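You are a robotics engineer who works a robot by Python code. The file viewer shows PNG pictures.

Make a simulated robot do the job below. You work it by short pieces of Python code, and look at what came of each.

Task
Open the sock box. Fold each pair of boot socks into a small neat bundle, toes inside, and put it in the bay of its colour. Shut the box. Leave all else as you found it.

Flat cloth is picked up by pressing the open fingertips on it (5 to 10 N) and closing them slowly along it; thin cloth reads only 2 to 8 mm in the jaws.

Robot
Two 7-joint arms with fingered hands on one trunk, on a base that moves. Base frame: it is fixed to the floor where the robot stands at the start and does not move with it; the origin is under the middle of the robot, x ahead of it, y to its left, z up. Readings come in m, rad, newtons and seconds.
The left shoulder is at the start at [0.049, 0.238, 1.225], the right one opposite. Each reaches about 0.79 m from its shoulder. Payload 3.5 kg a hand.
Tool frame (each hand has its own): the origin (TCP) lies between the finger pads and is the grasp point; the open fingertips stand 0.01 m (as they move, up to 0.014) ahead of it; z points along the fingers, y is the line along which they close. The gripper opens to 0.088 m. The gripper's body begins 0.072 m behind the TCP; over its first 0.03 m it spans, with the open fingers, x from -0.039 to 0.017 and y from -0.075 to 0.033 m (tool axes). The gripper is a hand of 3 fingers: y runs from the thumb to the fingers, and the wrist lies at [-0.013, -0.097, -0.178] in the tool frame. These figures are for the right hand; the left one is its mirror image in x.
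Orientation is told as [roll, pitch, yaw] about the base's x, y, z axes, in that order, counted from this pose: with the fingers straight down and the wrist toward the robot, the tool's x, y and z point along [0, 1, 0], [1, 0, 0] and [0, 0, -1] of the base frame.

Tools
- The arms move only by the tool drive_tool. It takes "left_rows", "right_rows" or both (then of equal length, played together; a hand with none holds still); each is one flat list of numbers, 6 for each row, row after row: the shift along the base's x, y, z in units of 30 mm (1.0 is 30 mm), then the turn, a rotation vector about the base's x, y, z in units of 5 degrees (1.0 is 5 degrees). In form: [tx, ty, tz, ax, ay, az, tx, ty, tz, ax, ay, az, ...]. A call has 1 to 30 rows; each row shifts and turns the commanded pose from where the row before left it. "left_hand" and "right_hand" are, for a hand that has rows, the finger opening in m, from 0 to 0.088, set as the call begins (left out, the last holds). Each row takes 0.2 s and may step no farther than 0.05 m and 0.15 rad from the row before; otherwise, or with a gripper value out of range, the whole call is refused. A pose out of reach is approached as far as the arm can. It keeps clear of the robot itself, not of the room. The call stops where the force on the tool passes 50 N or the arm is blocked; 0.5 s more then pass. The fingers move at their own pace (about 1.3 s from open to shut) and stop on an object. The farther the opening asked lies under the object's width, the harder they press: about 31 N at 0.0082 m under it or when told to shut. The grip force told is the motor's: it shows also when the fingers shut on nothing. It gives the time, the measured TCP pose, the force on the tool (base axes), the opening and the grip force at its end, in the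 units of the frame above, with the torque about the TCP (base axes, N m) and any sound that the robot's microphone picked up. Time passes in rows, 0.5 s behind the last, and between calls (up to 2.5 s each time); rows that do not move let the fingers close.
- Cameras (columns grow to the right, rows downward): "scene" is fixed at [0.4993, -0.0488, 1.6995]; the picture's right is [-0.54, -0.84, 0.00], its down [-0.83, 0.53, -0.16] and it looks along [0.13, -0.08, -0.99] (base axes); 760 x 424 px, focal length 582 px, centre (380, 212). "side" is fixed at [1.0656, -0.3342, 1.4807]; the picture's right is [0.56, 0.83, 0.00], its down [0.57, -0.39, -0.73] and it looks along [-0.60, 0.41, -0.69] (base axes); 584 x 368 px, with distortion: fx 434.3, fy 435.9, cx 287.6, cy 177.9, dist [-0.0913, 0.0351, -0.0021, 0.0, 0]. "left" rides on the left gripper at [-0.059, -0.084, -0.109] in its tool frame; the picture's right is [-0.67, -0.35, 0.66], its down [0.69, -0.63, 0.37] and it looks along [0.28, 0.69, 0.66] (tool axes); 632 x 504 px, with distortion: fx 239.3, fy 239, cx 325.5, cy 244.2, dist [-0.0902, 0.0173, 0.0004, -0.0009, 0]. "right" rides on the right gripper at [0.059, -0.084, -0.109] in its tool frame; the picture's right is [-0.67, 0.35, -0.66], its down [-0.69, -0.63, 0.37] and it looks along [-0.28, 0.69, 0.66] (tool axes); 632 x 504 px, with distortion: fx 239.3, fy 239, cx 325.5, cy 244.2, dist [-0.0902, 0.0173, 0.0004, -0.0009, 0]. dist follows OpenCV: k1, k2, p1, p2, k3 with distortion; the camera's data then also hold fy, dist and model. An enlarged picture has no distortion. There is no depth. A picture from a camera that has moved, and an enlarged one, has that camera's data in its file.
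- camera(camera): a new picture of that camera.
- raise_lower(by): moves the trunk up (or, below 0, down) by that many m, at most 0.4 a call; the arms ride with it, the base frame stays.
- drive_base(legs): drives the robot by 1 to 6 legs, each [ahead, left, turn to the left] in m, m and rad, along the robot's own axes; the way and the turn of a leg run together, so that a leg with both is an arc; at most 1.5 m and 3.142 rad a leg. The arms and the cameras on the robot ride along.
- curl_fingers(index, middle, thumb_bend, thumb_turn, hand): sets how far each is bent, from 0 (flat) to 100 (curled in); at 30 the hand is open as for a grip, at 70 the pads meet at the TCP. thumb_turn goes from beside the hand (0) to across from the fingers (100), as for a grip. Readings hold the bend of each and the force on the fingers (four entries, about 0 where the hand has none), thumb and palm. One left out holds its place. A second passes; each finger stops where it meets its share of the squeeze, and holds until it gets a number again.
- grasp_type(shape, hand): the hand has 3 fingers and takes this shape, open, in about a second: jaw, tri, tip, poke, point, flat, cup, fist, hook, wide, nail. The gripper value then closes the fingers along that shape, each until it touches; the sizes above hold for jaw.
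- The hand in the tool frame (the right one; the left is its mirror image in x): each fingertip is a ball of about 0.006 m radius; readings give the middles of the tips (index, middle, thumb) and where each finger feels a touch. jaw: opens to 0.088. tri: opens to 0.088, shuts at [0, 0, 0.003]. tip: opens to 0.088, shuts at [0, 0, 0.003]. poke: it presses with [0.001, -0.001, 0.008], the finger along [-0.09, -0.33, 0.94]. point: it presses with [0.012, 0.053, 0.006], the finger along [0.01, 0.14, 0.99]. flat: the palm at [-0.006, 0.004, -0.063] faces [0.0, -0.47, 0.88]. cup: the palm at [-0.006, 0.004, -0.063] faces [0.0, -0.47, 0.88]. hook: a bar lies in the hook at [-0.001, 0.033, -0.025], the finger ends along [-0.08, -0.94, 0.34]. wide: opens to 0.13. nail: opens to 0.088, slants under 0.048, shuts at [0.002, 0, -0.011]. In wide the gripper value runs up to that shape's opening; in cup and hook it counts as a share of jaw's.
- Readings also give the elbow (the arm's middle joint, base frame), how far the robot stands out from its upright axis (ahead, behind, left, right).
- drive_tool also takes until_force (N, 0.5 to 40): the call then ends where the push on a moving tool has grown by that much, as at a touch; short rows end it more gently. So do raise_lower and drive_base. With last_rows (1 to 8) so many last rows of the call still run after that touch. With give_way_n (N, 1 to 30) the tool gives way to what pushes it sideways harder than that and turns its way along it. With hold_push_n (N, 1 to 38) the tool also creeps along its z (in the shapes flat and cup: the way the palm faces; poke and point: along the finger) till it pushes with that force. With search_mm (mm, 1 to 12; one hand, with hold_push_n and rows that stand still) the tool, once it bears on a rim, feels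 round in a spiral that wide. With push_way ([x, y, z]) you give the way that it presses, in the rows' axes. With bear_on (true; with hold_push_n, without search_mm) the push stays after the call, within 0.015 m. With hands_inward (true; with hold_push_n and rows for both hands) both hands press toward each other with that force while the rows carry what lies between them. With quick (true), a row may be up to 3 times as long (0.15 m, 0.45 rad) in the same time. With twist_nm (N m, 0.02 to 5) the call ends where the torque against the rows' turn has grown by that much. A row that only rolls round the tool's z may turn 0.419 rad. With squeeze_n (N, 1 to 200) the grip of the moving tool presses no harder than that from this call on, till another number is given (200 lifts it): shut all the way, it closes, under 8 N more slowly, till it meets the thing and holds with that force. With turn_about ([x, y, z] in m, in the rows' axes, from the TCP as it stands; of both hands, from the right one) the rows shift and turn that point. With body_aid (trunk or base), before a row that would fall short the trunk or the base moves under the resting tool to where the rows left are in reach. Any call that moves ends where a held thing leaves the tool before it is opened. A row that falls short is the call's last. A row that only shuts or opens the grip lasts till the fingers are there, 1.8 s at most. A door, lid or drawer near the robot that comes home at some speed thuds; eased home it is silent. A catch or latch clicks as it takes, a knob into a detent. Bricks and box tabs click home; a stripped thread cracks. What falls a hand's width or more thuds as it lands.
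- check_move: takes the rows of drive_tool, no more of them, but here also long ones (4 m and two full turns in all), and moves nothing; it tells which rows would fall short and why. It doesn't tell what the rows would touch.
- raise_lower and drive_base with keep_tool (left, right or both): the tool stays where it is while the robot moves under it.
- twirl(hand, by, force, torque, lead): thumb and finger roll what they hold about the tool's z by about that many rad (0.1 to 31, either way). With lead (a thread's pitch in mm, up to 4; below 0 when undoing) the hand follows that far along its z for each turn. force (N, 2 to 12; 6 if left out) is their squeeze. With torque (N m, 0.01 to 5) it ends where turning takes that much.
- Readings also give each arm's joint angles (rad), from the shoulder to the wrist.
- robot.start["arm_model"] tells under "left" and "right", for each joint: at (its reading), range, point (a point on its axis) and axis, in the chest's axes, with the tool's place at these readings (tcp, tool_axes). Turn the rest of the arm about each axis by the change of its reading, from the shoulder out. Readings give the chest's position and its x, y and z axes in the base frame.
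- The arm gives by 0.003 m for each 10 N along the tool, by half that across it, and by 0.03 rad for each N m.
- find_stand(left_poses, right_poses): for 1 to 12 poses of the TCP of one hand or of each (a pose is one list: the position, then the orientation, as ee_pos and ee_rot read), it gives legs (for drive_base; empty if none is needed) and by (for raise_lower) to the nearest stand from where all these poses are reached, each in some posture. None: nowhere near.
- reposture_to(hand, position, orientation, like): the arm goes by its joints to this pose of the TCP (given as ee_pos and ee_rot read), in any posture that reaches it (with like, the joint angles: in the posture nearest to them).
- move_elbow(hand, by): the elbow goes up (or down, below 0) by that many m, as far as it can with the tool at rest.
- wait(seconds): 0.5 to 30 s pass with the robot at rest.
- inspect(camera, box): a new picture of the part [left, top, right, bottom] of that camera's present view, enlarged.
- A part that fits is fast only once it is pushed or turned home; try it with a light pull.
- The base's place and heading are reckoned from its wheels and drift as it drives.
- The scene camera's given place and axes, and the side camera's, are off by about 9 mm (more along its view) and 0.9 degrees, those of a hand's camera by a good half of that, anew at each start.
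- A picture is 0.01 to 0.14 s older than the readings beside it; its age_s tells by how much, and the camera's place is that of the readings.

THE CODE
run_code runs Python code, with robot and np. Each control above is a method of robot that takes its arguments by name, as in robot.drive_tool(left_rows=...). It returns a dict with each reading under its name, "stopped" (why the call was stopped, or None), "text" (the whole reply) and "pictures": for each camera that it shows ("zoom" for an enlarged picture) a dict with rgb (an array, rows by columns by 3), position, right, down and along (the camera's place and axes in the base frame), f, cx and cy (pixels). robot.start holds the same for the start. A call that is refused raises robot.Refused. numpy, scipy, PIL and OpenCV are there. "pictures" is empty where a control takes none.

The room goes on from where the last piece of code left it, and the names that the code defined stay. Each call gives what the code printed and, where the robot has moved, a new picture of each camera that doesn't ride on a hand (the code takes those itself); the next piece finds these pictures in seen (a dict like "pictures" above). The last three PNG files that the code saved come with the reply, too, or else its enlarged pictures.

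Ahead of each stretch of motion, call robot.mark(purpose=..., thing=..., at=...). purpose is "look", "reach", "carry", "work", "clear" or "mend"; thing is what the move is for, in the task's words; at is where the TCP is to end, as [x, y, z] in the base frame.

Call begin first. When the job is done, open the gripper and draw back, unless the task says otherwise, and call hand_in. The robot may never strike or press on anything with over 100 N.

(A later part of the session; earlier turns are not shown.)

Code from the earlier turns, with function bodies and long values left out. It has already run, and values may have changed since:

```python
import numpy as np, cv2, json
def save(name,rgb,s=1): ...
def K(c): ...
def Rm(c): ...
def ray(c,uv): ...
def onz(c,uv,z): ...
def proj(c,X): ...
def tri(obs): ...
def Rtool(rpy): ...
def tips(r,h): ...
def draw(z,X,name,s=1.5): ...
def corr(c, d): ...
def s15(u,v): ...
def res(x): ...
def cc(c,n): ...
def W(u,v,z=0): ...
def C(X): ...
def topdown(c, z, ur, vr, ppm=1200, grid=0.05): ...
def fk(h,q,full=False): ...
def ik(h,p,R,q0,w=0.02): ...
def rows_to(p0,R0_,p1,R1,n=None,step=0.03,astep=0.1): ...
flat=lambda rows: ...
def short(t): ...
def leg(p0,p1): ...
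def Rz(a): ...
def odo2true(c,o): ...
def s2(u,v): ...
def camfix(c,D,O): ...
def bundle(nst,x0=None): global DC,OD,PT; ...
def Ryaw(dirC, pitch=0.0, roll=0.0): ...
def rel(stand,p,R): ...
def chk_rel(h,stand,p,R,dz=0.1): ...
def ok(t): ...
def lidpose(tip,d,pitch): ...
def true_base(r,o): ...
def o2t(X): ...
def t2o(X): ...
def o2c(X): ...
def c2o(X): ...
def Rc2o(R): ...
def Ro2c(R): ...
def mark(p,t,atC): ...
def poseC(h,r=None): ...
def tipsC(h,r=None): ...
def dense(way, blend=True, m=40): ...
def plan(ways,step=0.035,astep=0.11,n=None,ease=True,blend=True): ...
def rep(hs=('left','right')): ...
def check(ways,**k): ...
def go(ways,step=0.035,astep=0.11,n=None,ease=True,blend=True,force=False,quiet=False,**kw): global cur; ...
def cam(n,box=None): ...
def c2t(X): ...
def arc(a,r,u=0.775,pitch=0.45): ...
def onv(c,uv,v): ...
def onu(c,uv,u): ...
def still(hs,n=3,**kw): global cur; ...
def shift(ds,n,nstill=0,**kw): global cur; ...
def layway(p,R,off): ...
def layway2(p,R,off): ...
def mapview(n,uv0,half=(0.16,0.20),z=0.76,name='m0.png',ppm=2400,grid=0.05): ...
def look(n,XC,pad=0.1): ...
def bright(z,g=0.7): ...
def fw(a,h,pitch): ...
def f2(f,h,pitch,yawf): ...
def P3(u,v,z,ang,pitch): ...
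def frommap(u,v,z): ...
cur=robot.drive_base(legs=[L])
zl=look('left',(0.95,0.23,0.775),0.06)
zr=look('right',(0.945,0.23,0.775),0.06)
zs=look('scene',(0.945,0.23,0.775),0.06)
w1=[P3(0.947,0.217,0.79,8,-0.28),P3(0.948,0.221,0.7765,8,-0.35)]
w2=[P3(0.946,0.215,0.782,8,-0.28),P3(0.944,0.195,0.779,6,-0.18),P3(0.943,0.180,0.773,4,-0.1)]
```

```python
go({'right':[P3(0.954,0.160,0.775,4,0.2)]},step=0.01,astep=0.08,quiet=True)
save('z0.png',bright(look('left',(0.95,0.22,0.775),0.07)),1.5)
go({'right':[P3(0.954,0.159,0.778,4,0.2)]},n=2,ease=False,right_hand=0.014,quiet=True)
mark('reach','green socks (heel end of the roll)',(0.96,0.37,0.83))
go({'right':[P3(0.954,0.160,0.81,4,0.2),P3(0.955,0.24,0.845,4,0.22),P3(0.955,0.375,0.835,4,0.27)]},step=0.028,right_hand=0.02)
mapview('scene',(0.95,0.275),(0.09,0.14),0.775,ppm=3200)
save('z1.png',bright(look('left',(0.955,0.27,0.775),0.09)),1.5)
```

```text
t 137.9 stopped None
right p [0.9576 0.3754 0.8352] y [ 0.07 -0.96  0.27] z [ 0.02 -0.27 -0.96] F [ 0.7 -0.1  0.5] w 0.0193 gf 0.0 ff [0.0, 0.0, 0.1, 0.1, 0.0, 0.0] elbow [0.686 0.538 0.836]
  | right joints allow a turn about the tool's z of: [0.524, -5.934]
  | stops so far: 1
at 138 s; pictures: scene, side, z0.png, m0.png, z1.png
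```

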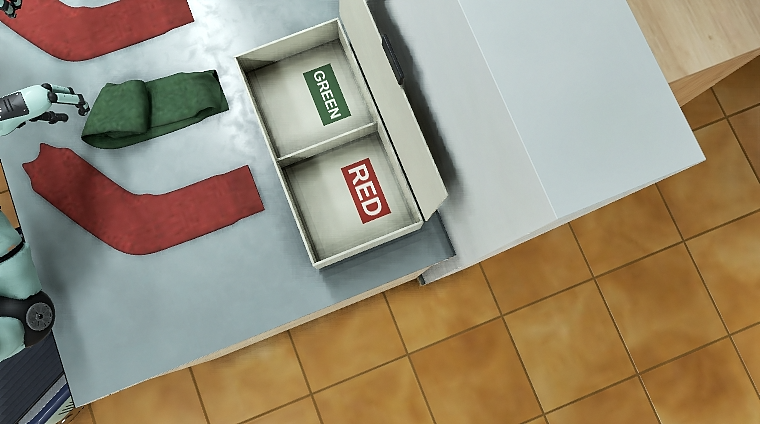

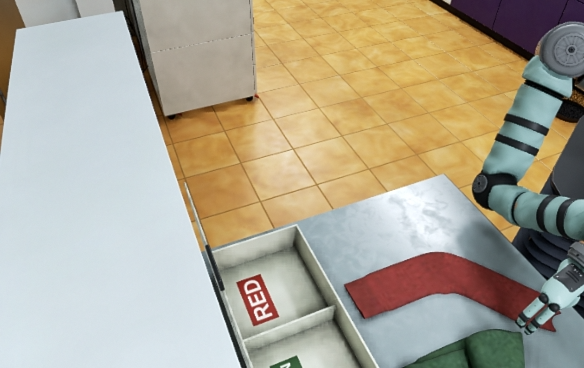

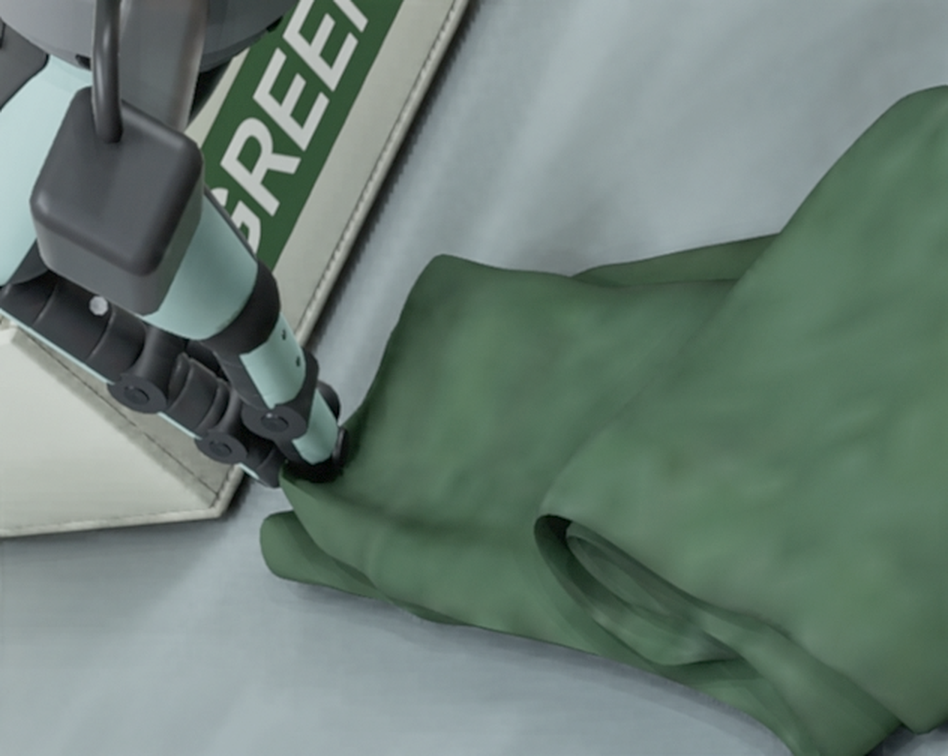

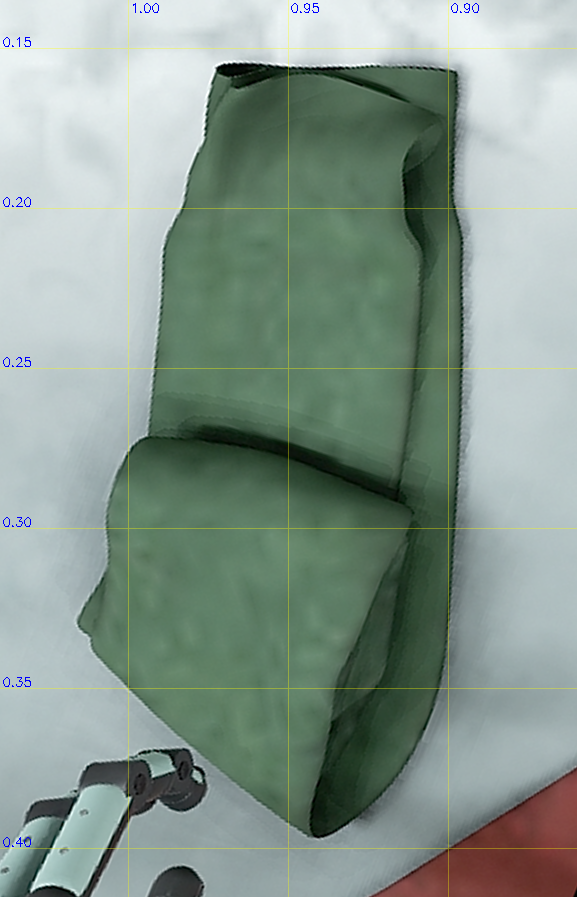

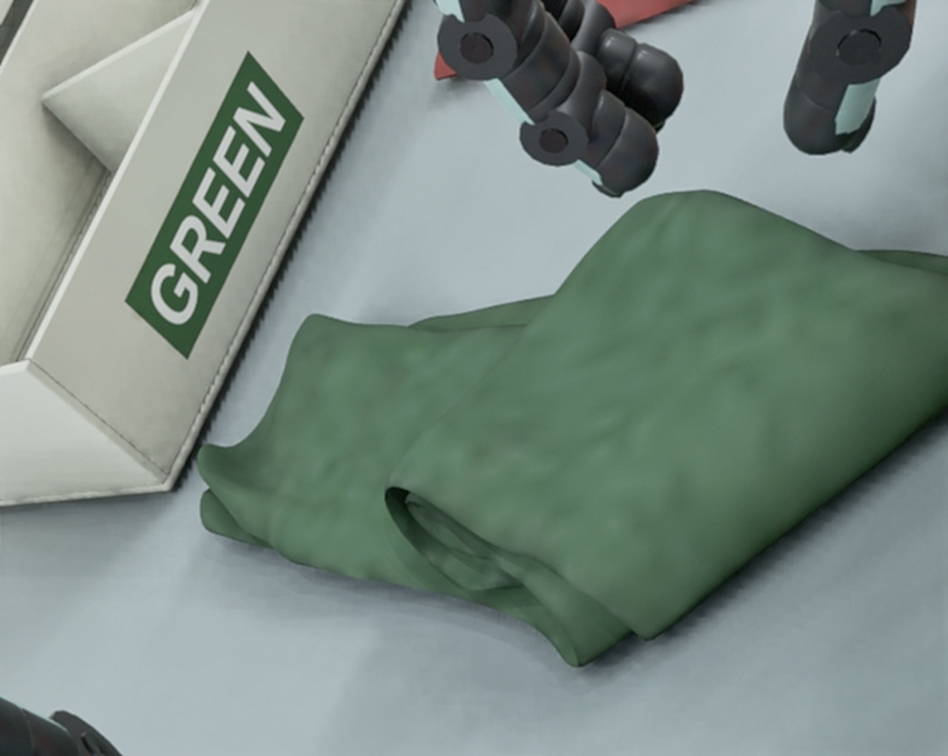

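```python
ang=-12; Rg=P3(0,0,0,ang,0.33)[1]; dy=np.array([np.sin(np.radians(ang)),-np.cos(np.radians(ang)),0])
th=np.array([0.969,0.392,0.7577]); pg=th-Rg@np.array([0,-0.029,0.003]); print(pg)
F4=[P3(0.959,0.345,0.79,-11,0.28),P3(0.958,0.326,0.822,-7,0.18),P3(0.956,0.283,0.842,0,0.05),P3(0.953,0.232,0.836,6,-0.06),P3(0.951,0.196,0.814,11,-0.12),P3(0.950,0.177,0.792,13,-0.15)]
print(check({'right':[(pg,Rg)]+F4}))
mark('reach','green socks (heel end of the roll)',pg)
go({'right':[(pg+[0,0.004,0.035],Rg),(pg+[0,0,0.006],Rg)]},step=0.016,astep=0.08,right_hand=0.045)
go({'right':[(pg+[0,0,-0.003],Rg)]},n=3,ease=False,until_force=3,quiet=True)
still(['right'],2,hold_push_n=6); print(tipsC('right'))
save('z1.png',bright(look('left',poseC('right')[0],0.07)),1.5)
mark('work','green socks (pinch the heel end)',pg+0.018*dy)
shift({'right':0.018*dy+[0,0,-0.004]},5,3,hold_push_n=6,right_hand=0,squeeze_n=7.5); print(tipsC('right'),cur['right_fingertips'])
save('z2.png',bright(look('left',poseC('right')[0],0.07)),1.5)
save('z0.png',bright(look('scene',poseC('right')[0]-[0,0.03,0],0.07)),1.5)
```

```text
[0.9635 0.3661 0.7699]
every row is in reach
t 139.7 stopped None
right p [0.9621 0.3643 0.7761] y [-0.2  -0.92  0.33] z [-0.06 -0.32 -0.95] F [-0.5 -0.1 -0.1] w 0.0435 gf 0.1 ff [0.0, 0.1, 0.0, 0.0, 0.0, 0.0] elbow [0.706 0.56  0.832]
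  | right joints allow a turn about the tool's z of: [0.349, -4.363]
  | stops so far: 1
t 141.7 stopped None
right p [0.9621 0.3675 0.7684] y [-0.2  -0.92  0.33] z [-0.06 -0.32 -0.95] F [0.3 0.1 5.2] w 0.0439 gf 0.3 ff [0.1, 0.0, 0.1, 0.0, 5.0, 0.0] elbow [0.704 0.559 0.828]
  | right_touch: [-, -, [0.0051, -0.0314, 0.0095]]
  | right joints allow a turn about the tool's z of: [0.524, -4.363]
  | stops so far: 1
[[0.9613 0.339  0.7742]
 [0.9475 0.3412 0.7749]
 [0.968  0.3933 0.7567]]
t 143.8 stopped None
right p [0.9571 0.3491 0.7675] y [-0.2  -0.93  0.33] z [-0.07 -0.32 -0.95] F [ 0.1 -0.4  6.9] w 0.0005 gf 7.2 ff [0.0, 0.0, 0.1, 0.0, 0.0, 0.0] elbow [0.7   0.548 0.834]
  | right joints allow a turn about the tool's z of: [0.524, -4.538]
  | stops so far: 1
[[0.9604 0.3401 0.7665]
 [0.9467 0.3423 0.7665]
 [0.9583 0.358  0.7607]] [[0.0051, 0.0073, 0.0036], [-0.0088, 0.008, 0.0038], [-0.0007, -0.0107, 0.0035]]
at 144 s; pictures: scene, side, z1.png, z2.png, z0.png
```

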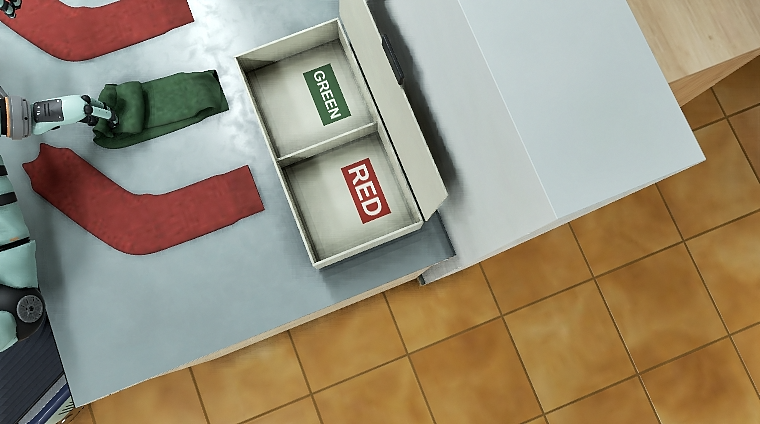

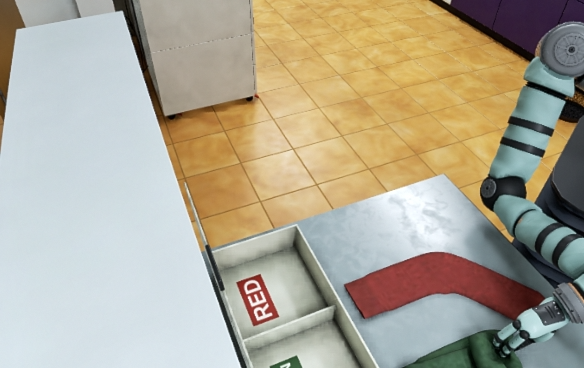

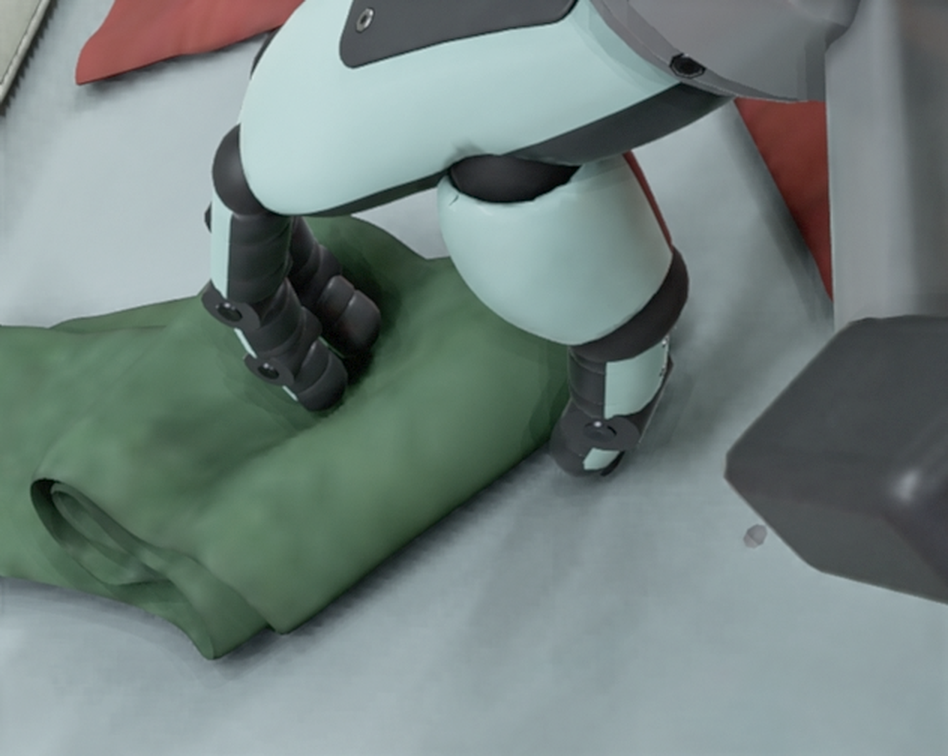

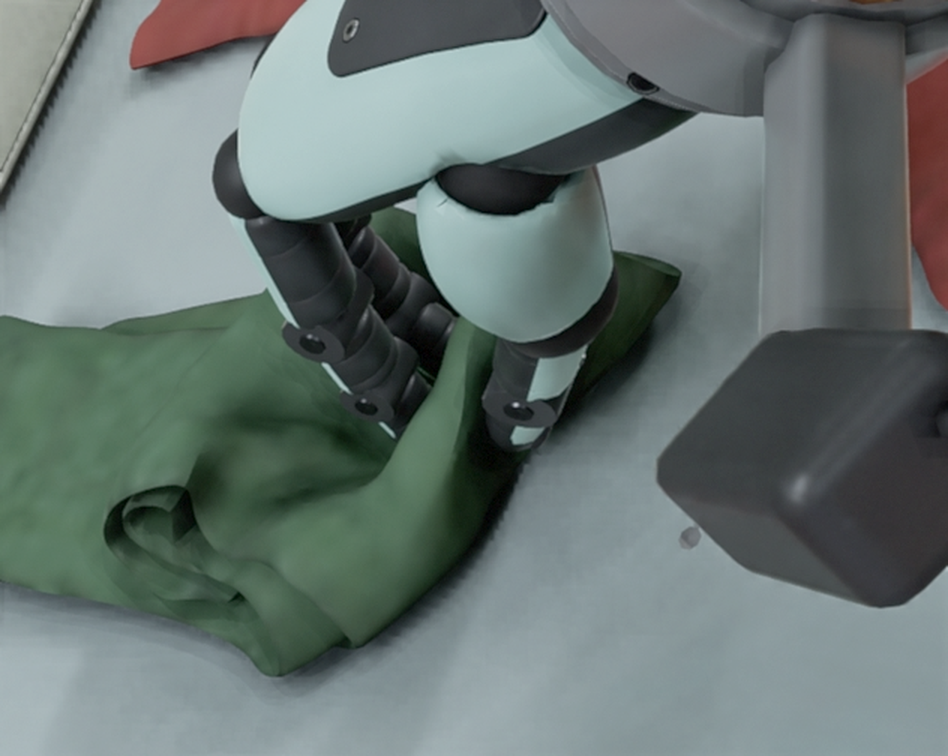

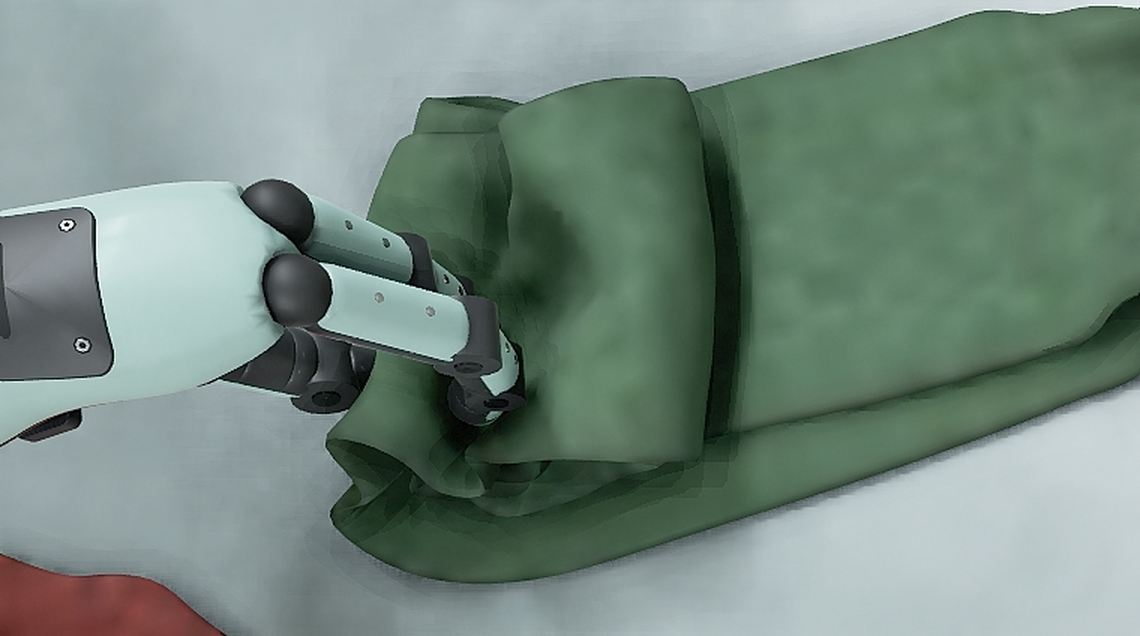

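```python
F4=[P3(0.957,0.344,0.79,-11,0.28),P3(0.956,0.322,0.815,-7,0.18),P3(0.954,0.280,0.832,0,0.05),P3(0.952,0.232,0.830,6,-0.06),P3(0.950,0.198,0.812,11,-0.12),P3(0.949,0.179,0.792,13,-0.15)]
mark('work','green socks (turn the roll over onto the cuffs)',F4[-1][0])
go({'right':F4[:3]},step=0.013,astep=0.07,right_hand=0,squeeze_n=20)
pc=poseC('right')[0]
save('z1.png',bright(look('left',pc-[0,0,0.04],0.08)),1.5)
save('z2.png',bright(look('right',pc-[0,0,0.04],0.08)),1.5)
save('z0.png',bright(look('scene',pc-[0,0.0,0.04],0.08)),1.5)
```

```text
t 146.4 stopped None
right p [0.9547 0.2796 0.83  ] y [-0.   -1.    0.05] z [-0.   -0.05 -1.  ] F [-0.1  0.2  0.2] w 0.0 gf 19.5 ff [0.1, 0.1, 0.0, 0.0, 0.0, 0.0] elbow [0.701 0.485 0.878]
  | right joints allow a turn about the tool's z of: [1.222, -2.793]
  | stops so far: 1
at 146 s; pictures: scene, side, z1.png, z2.png, z0.png
```

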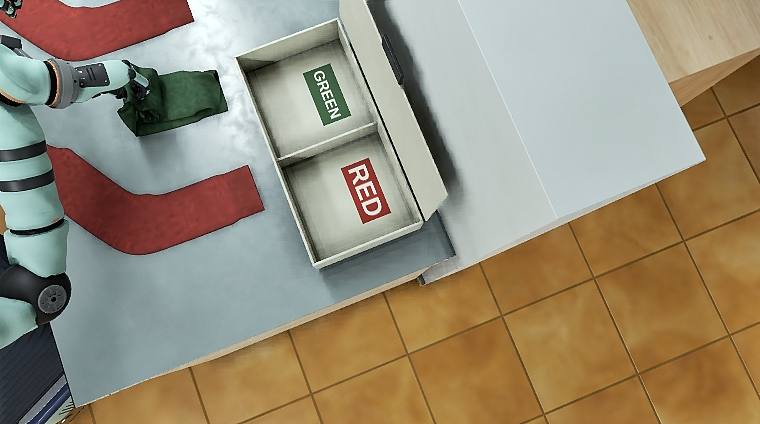

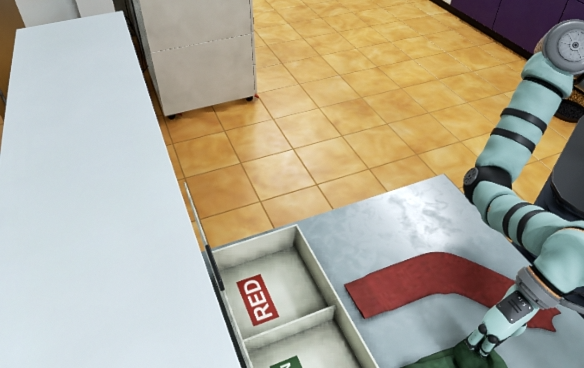

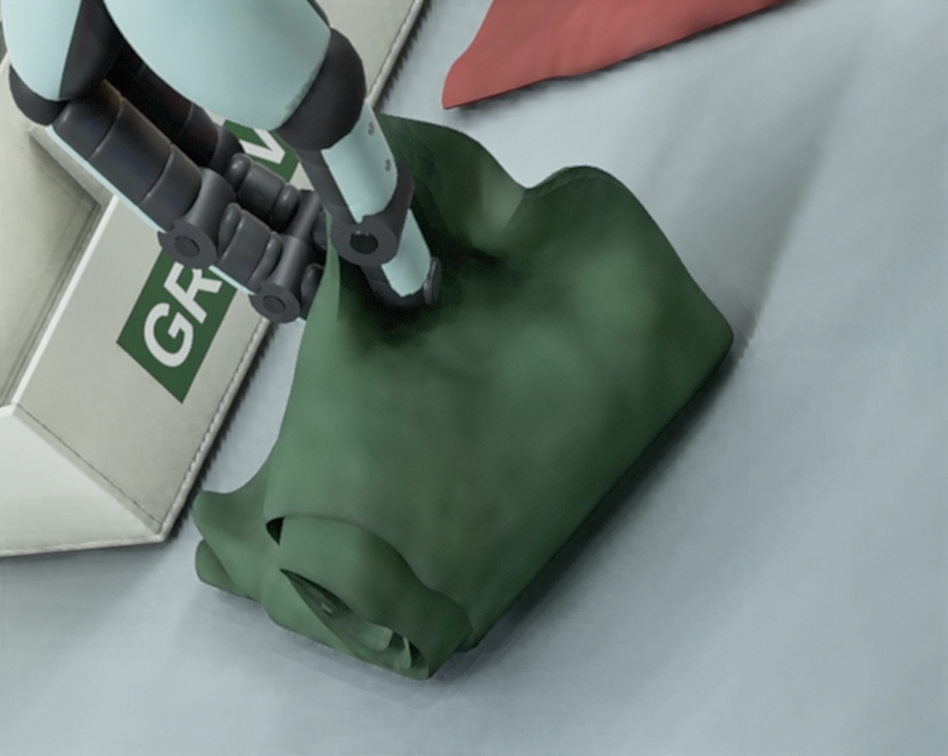

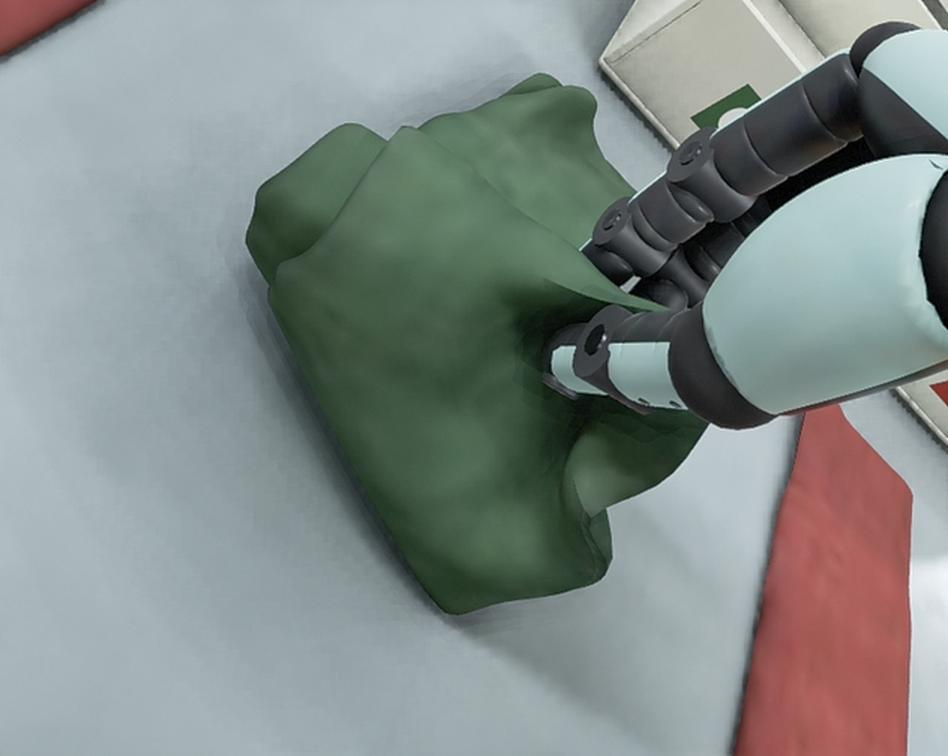

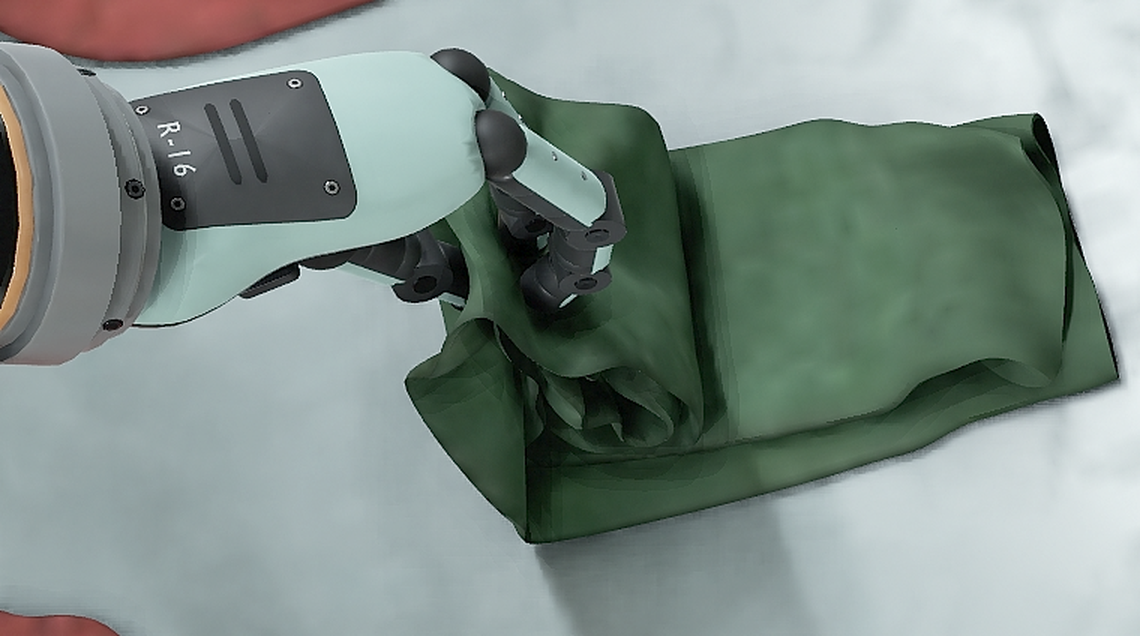

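```python
F4b=[P3(0.950,0.235,0.830,4,-0.06),P3(0.946,0.200,0.814,8,-0.12),P3(0.944,0.180,0.793,10,-0.15)]
go({'right':F4b},step=0.013,astep=0.07)
pc=poseC('right')[0]
save('z1.png',bright(look('left',pc+[0,0.03,-0.01],0.08)),1.5)
save('z2.png',bright(look('right',pc+[0,0.03,-0.01],0.08)),1.5)
save('z0.png',bright(look('scene',pc+[0,0.03,-0.01],0.08)),1.5)
```

```text
t 148.8 stopped None
right p [0.9419 0.1797 0.7916] y [ 0.17 -0.97 -0.15] z [-0.03  0.15 -0.99] F [-0.3  1.2  0. ] w 0.0 gf 19.6 ff [0.0, 0.1, 0.0, 0.1, 0.0, 0.1] elbow [0.704 0.435 0.941]
  | right joints allow a turn about the tool's z of: [0.698, -1.222]
  | stops so far: 1
at 149 s; pictures: scene, side, z1.png, z2.png, z0.png
```

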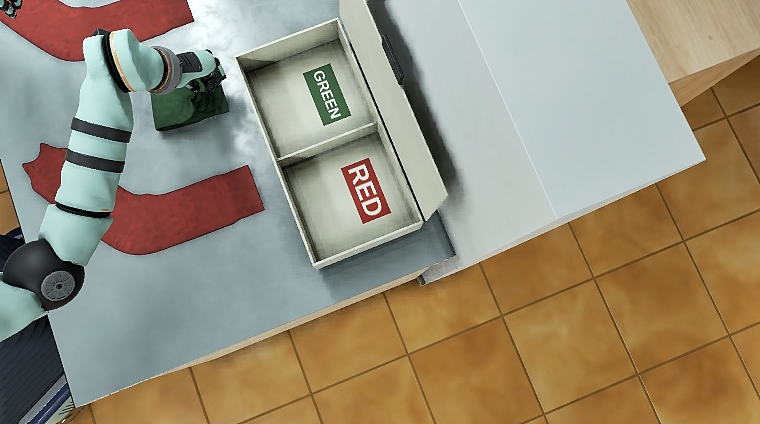

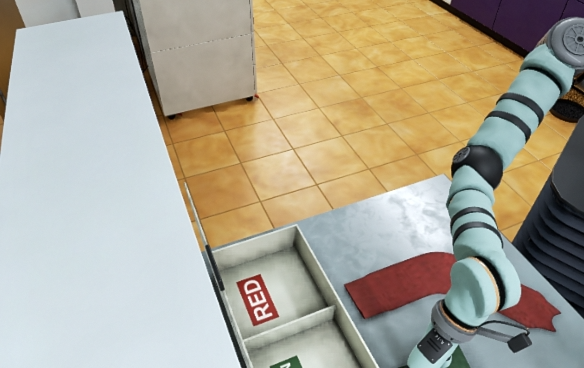

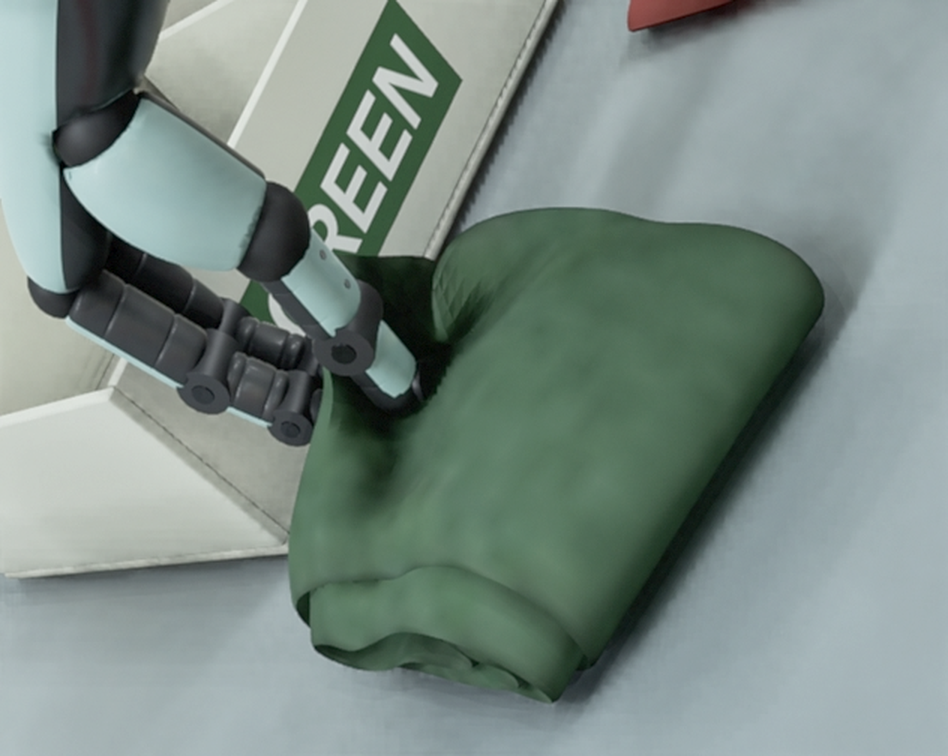

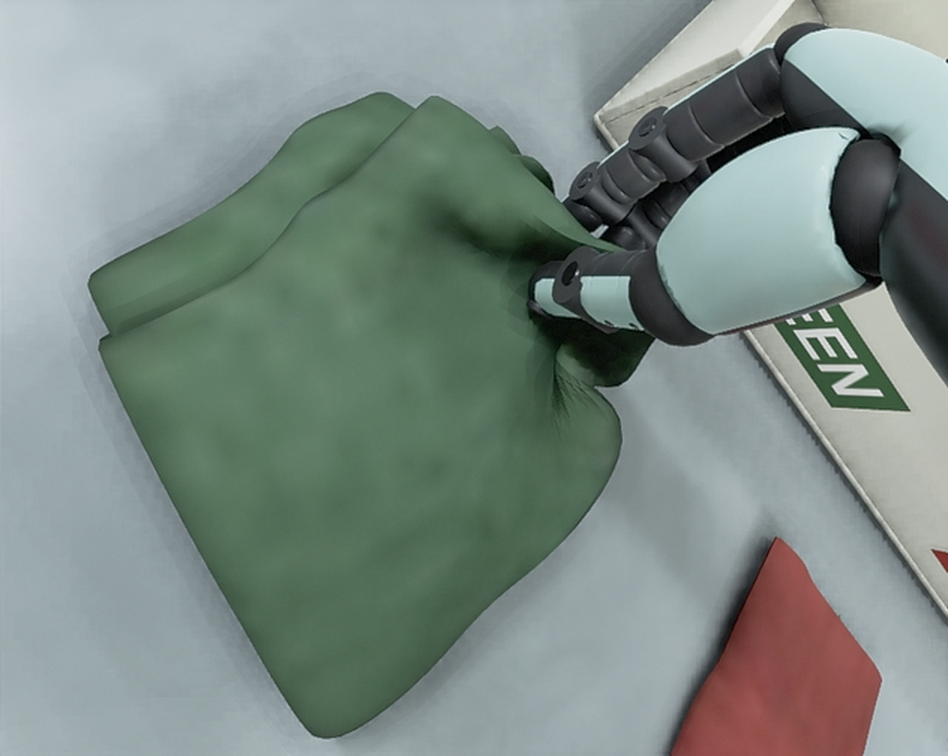

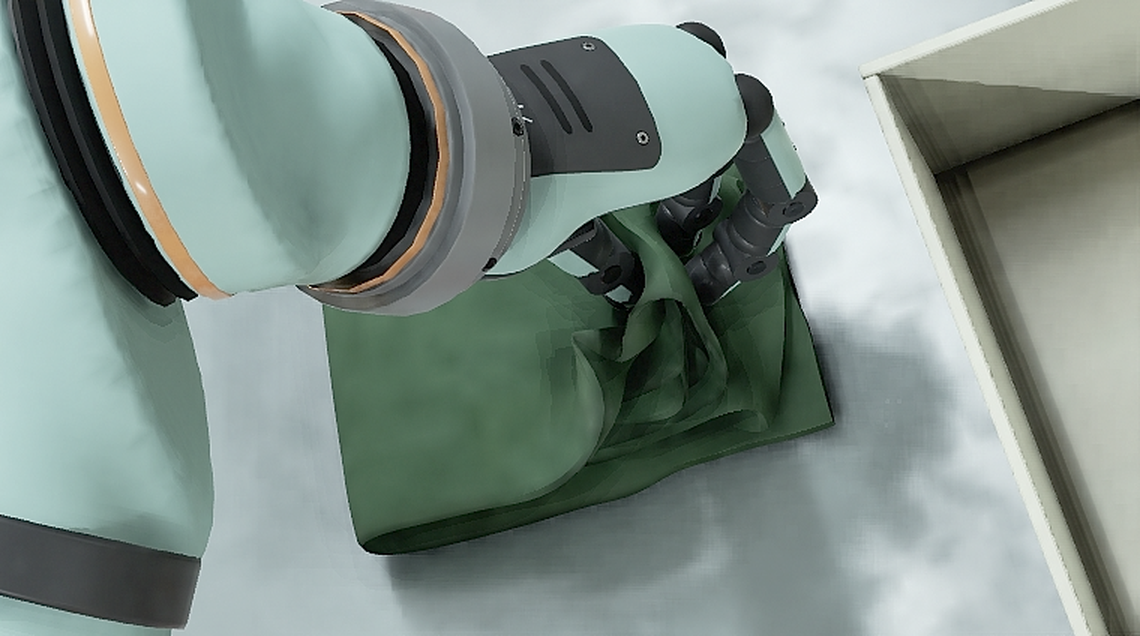

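```python
mark('clear','green bundle (let go)',(0.95,0.19,0.84))
go({'right':[P3(0.942,0.176,0.795,10,-0.15)]},n=2,ease=False,right_hand=0.022,quiet=True)
mark('reach','green bundle',(0.955,0.30,0.85))
go({'right':[P3(0.942,0.174,0.825,9,-0.1),P3(0.946,0.21,0.852,6,0.05),P3(0.955,0.30,0.855,3,0.25)]},step=0.025,right_hand=0.03)
mapview('scene',(0.95,0.21),(0.09,0.10),0.775,ppm=4000)
zl=look('left',(0.955,0.215,0.775),0.07); zr=look('right',(0.955,0.215,0.775),0.07)
save('z1.png',bright(zl),1.5); save('z2.png',bright(zr),1.5)
```

```text
t 151.9 stopped None
right p [0.9545 0.2992 0.8552] y [ 0.06 -0.97  0.25] z [ 0.01 -0.25 -0.97] F [-0.   0.2 -0.3] w 0.0306 gf 0.0 ff [0.0, 0.1, 0.0, 0.1, 0.0, 0.0] elbow [0.69  0.498 0.865]
  | right joints allow a turn about the tool's z of: [0.873, -5.585]
  | stops so far: 1
at 152 s; pictures: scene, side, m0.png, z1.png, z2.png
```

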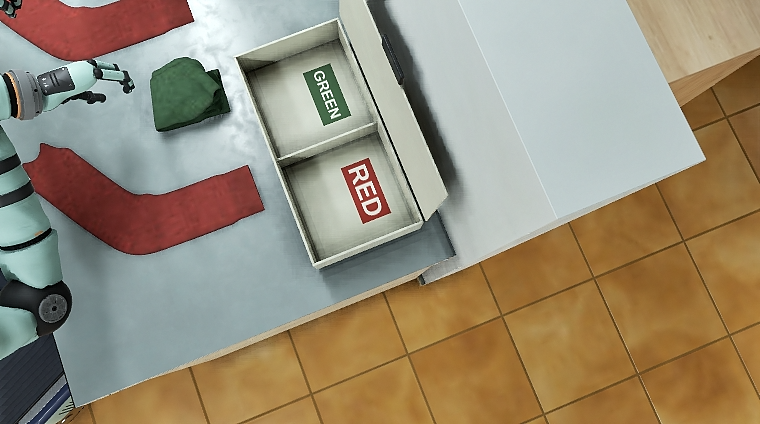

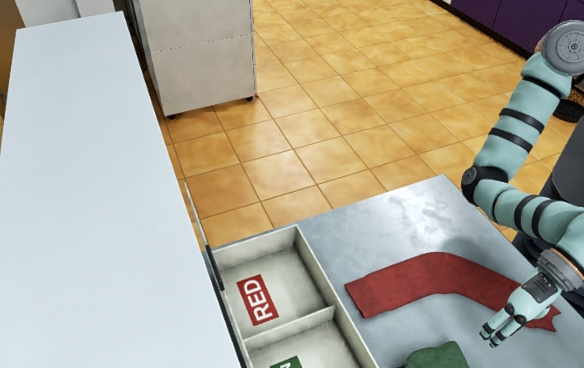

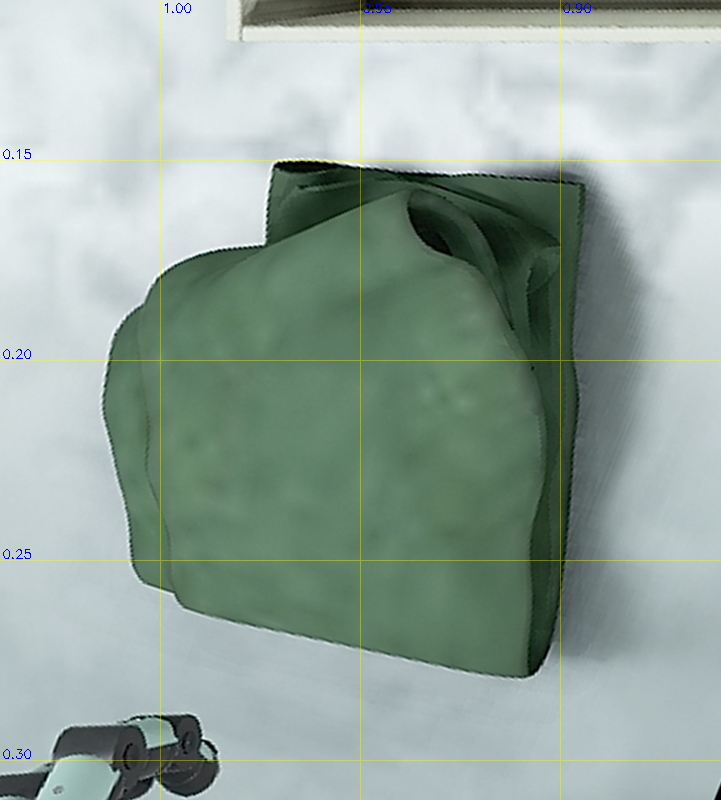

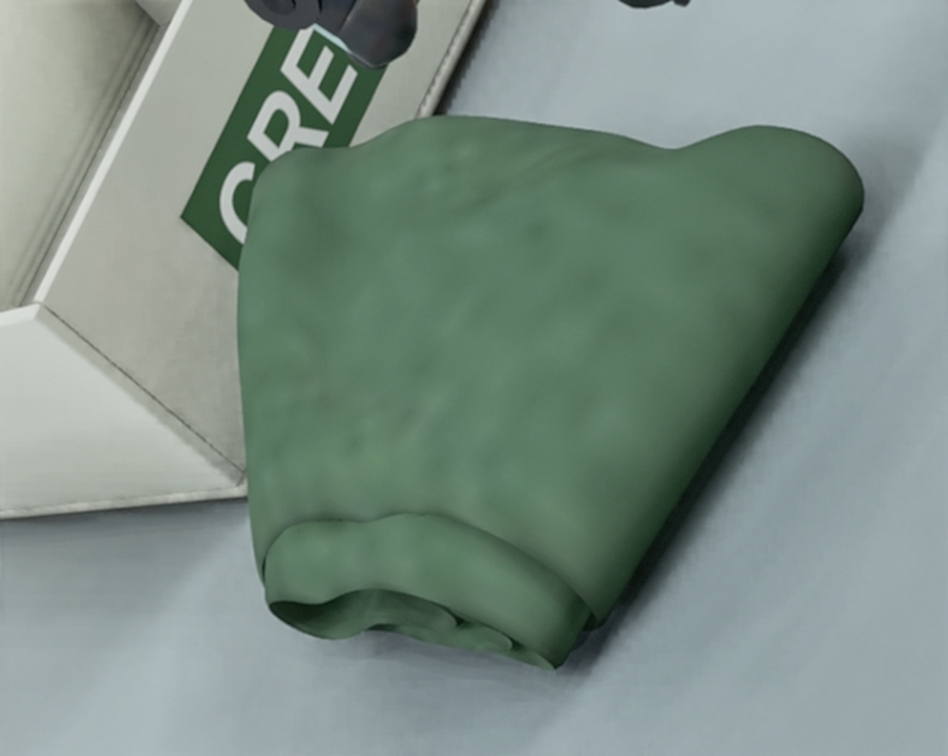

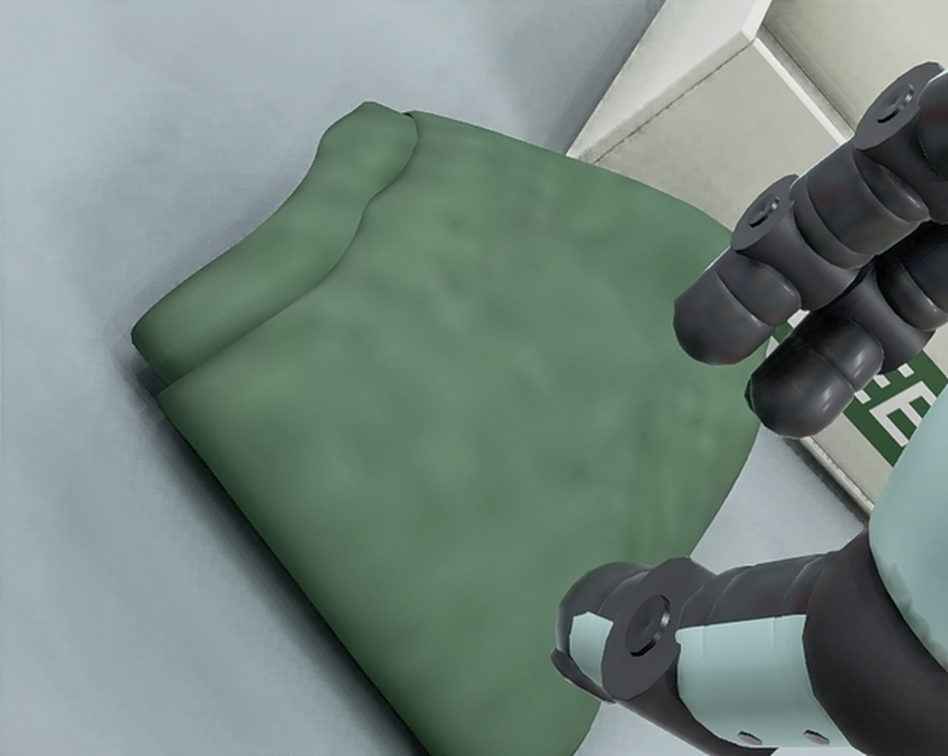

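```python
S_=cam('scene')
for (u,v),b in [((0.937,0.158),(272,165)),((0.996,0.261),(598,622)),((0.908,0.279),(863,195)),((0.905,0.212),(440,117))]:
    X,e=tri([(S_,frommap(u,v,0.775)),(zl,s15(*b))]); print(C(X),e)
ang=3; Rg=P3(0,0,0,ang,0.36)[1]; dy=np.array([np.sin(np.radians(ang)),-np.cos(np.radians(ang)),0])
th=np.array([0.950,0.286,0.757]); pg=th-Rg@np.array([0,-0.0375,0.003]); print(pg)
CAR=[P3(0.952,0.232,0.80,3,0.36),P3(0.95,0.225,0.87,3,0.36),P3(0.94,0.205,0.935,4,0.38),P3(0.90,0.11,0.955,7,0.42),P3(0.868,0.02,0.94,9,0.5),P3(0.868,0.0,0.90,9,0.5),P3(0.868,0.0,0.85,9,0.48),P3(0.868,0.025,0.82,9,0.33),P3(0.868,0.045,0.795,9,0.2),P3(0.868,0.05,0.783,9,0.17)]
print(check({'right':[(pg,Rg)]+CAR},step=0.045))
```

```text
[0.9192 0.1561 0.8071] [array([-0.4,  1.9]), array([-8.6,  5.6])]
[1.0003 0.2644 0.7641] [array([-0.2,  1. ]), array([-5.6,  3.3])]
[0.9134 0.282  0.7626] [array([ 0., -0.]), array([ 0.1, -0.1])]
[0.9021 0.2037 0.7965] [array([ 1.4, -4.6]), array([ 22.4, -16.1])]
[0.9518 0.252  0.773 ]
every row is in reach
at 152 s; pictures: scene, side
```

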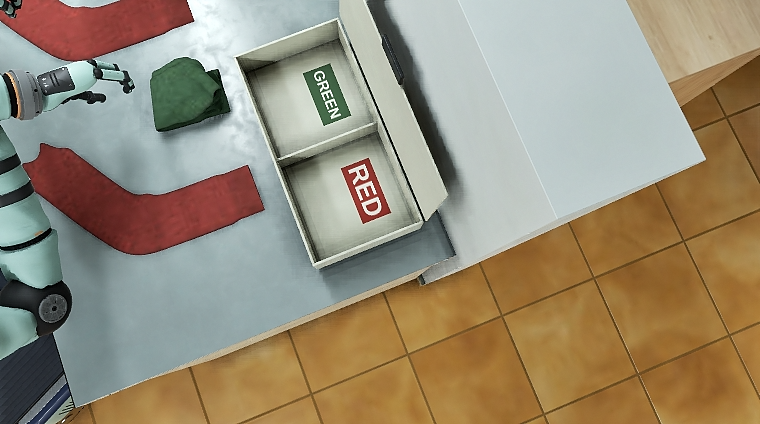

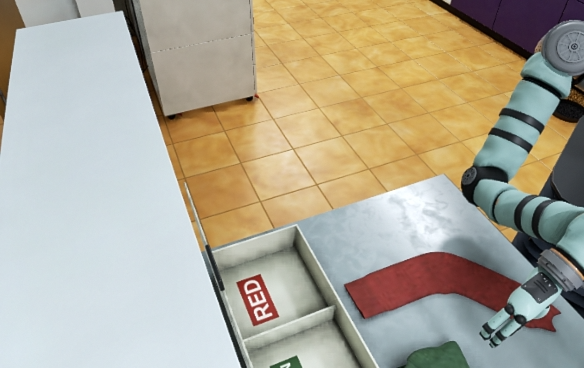

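```python
def close_to(h,p,R,n,nstill=3,push=6,sq=7.5):
    global cur
    rows,_=plan({h:[(p,R)]},n=n,ease=False)
    cur=robot.drive_tool(**{h+'_rows':flat(list(rows[h])+[[0]*6]*nstill),h+'_hand':0},hold_push_n=push,squeeze_n=sq); rep([h]); print(tipsC(h),cur[h+'_fingertips'])
th=np.array([0.951,0.288,0.757]); pg=th-Rg@np.array([0,-0.0375,0.003])
mark('reach','green bundle',pg)
go({'right':[(pg+[0,0.008,0.045],P3(0,0,0,3,0.33)[1]),(pg+[0,0,0.006],Rg)]},step=0.016,astep=0.08,right_hand=0.063)
go({'right':[(pg+[0,0,-0.003],Rg)]},n=3,ease=False,until_force=3,quiet=True)
still(['right'],2,hold_push_n=6); print(tipsC('right'))
save('z1.png',bright(look('left',poseC('right')[0]-[0,0.02,0],0.08)),1.5)
p=poseC('right')[0]
mark('work','green bundle (grip it)',(0.953,0.231,0.766))
close_to('right',np.array([p[0]+0.001,0.230,p[2]-0.0075]),P3(0,0,0,3,0.52)[1],9)
save('z2.png',bright(look('left',poseC('right')[0]-[0,0.02,0],0.08)),1.5)
save('z0.png',bright(look('scene',poseC('right')[0]-[0,0.02,0],0.07)),1.5)
```

```text
t 153.7 stopped None
right p [0.9536 0.254  0.7782] y [ 0.05 -0.94  0.35] z [ 0.02 -0.35 -0.94] F [-0.3  0.3  0.8] w 0.0614 gf 0.1 ff [0.0, 0.1, 0.1, 0.0, 0.1, 0.0] elbow [0.657 0.477 0.874]
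  | right joints allow a turn about the tool's z of: [1.396, -3.316]
  | stops so far: 1
t 155.8 stopped None
right p [0.953  0.2548 0.7729] y [ 0.06 -0.93  0.36] z [ 0.02 -0.35 -0.93] F [1.1 0.1 4.7] w 0.0608 gf 0.1 ff [0.0, 0.0, 0.0, 0.0, 4.8, 0.0] elbow [0.653 0.478 0.873]
  | right_touch: [-, -, [0.0032, -0.0422, 0.009]]
  | right joints allow a turn about the tool's z of: [1.396, -3.316]
  | stops so far: 1
[[0.9599 0.2182 0.7837]
 [0.9453 0.2185 0.783 ]
 [0.9517 0.2896 0.7582]]
t 158.3 stopped None
right p [0.9533 0.2314 0.77  ] y [ 0.05 -0.87  0.5 ] z [ 0.02 -0.5  -0.87] F [2.4 0.5 4.6] w 0.0101 gf 7.3 ff [0.1, 0.0, 0.1, 0.1, 0.0, 0.0] elbow [0.652 0.474 0.877]
  | right joints allow a turn about the tool's z of: [1.396, -1.745]
  | stops so far: 1
[[0.9588 0.2222 0.7722]
 [0.9438 0.2206 0.7726]
 [0.9537 0.2415 0.7617]] [[0.0051, 0.0093, 0.0028], [-0.01, 0.0102, 0.0029], [0.001, -0.0128, 0.0022]]
at 159 s; pictures: scene, side, z1.png, z2.png, z0.png
```

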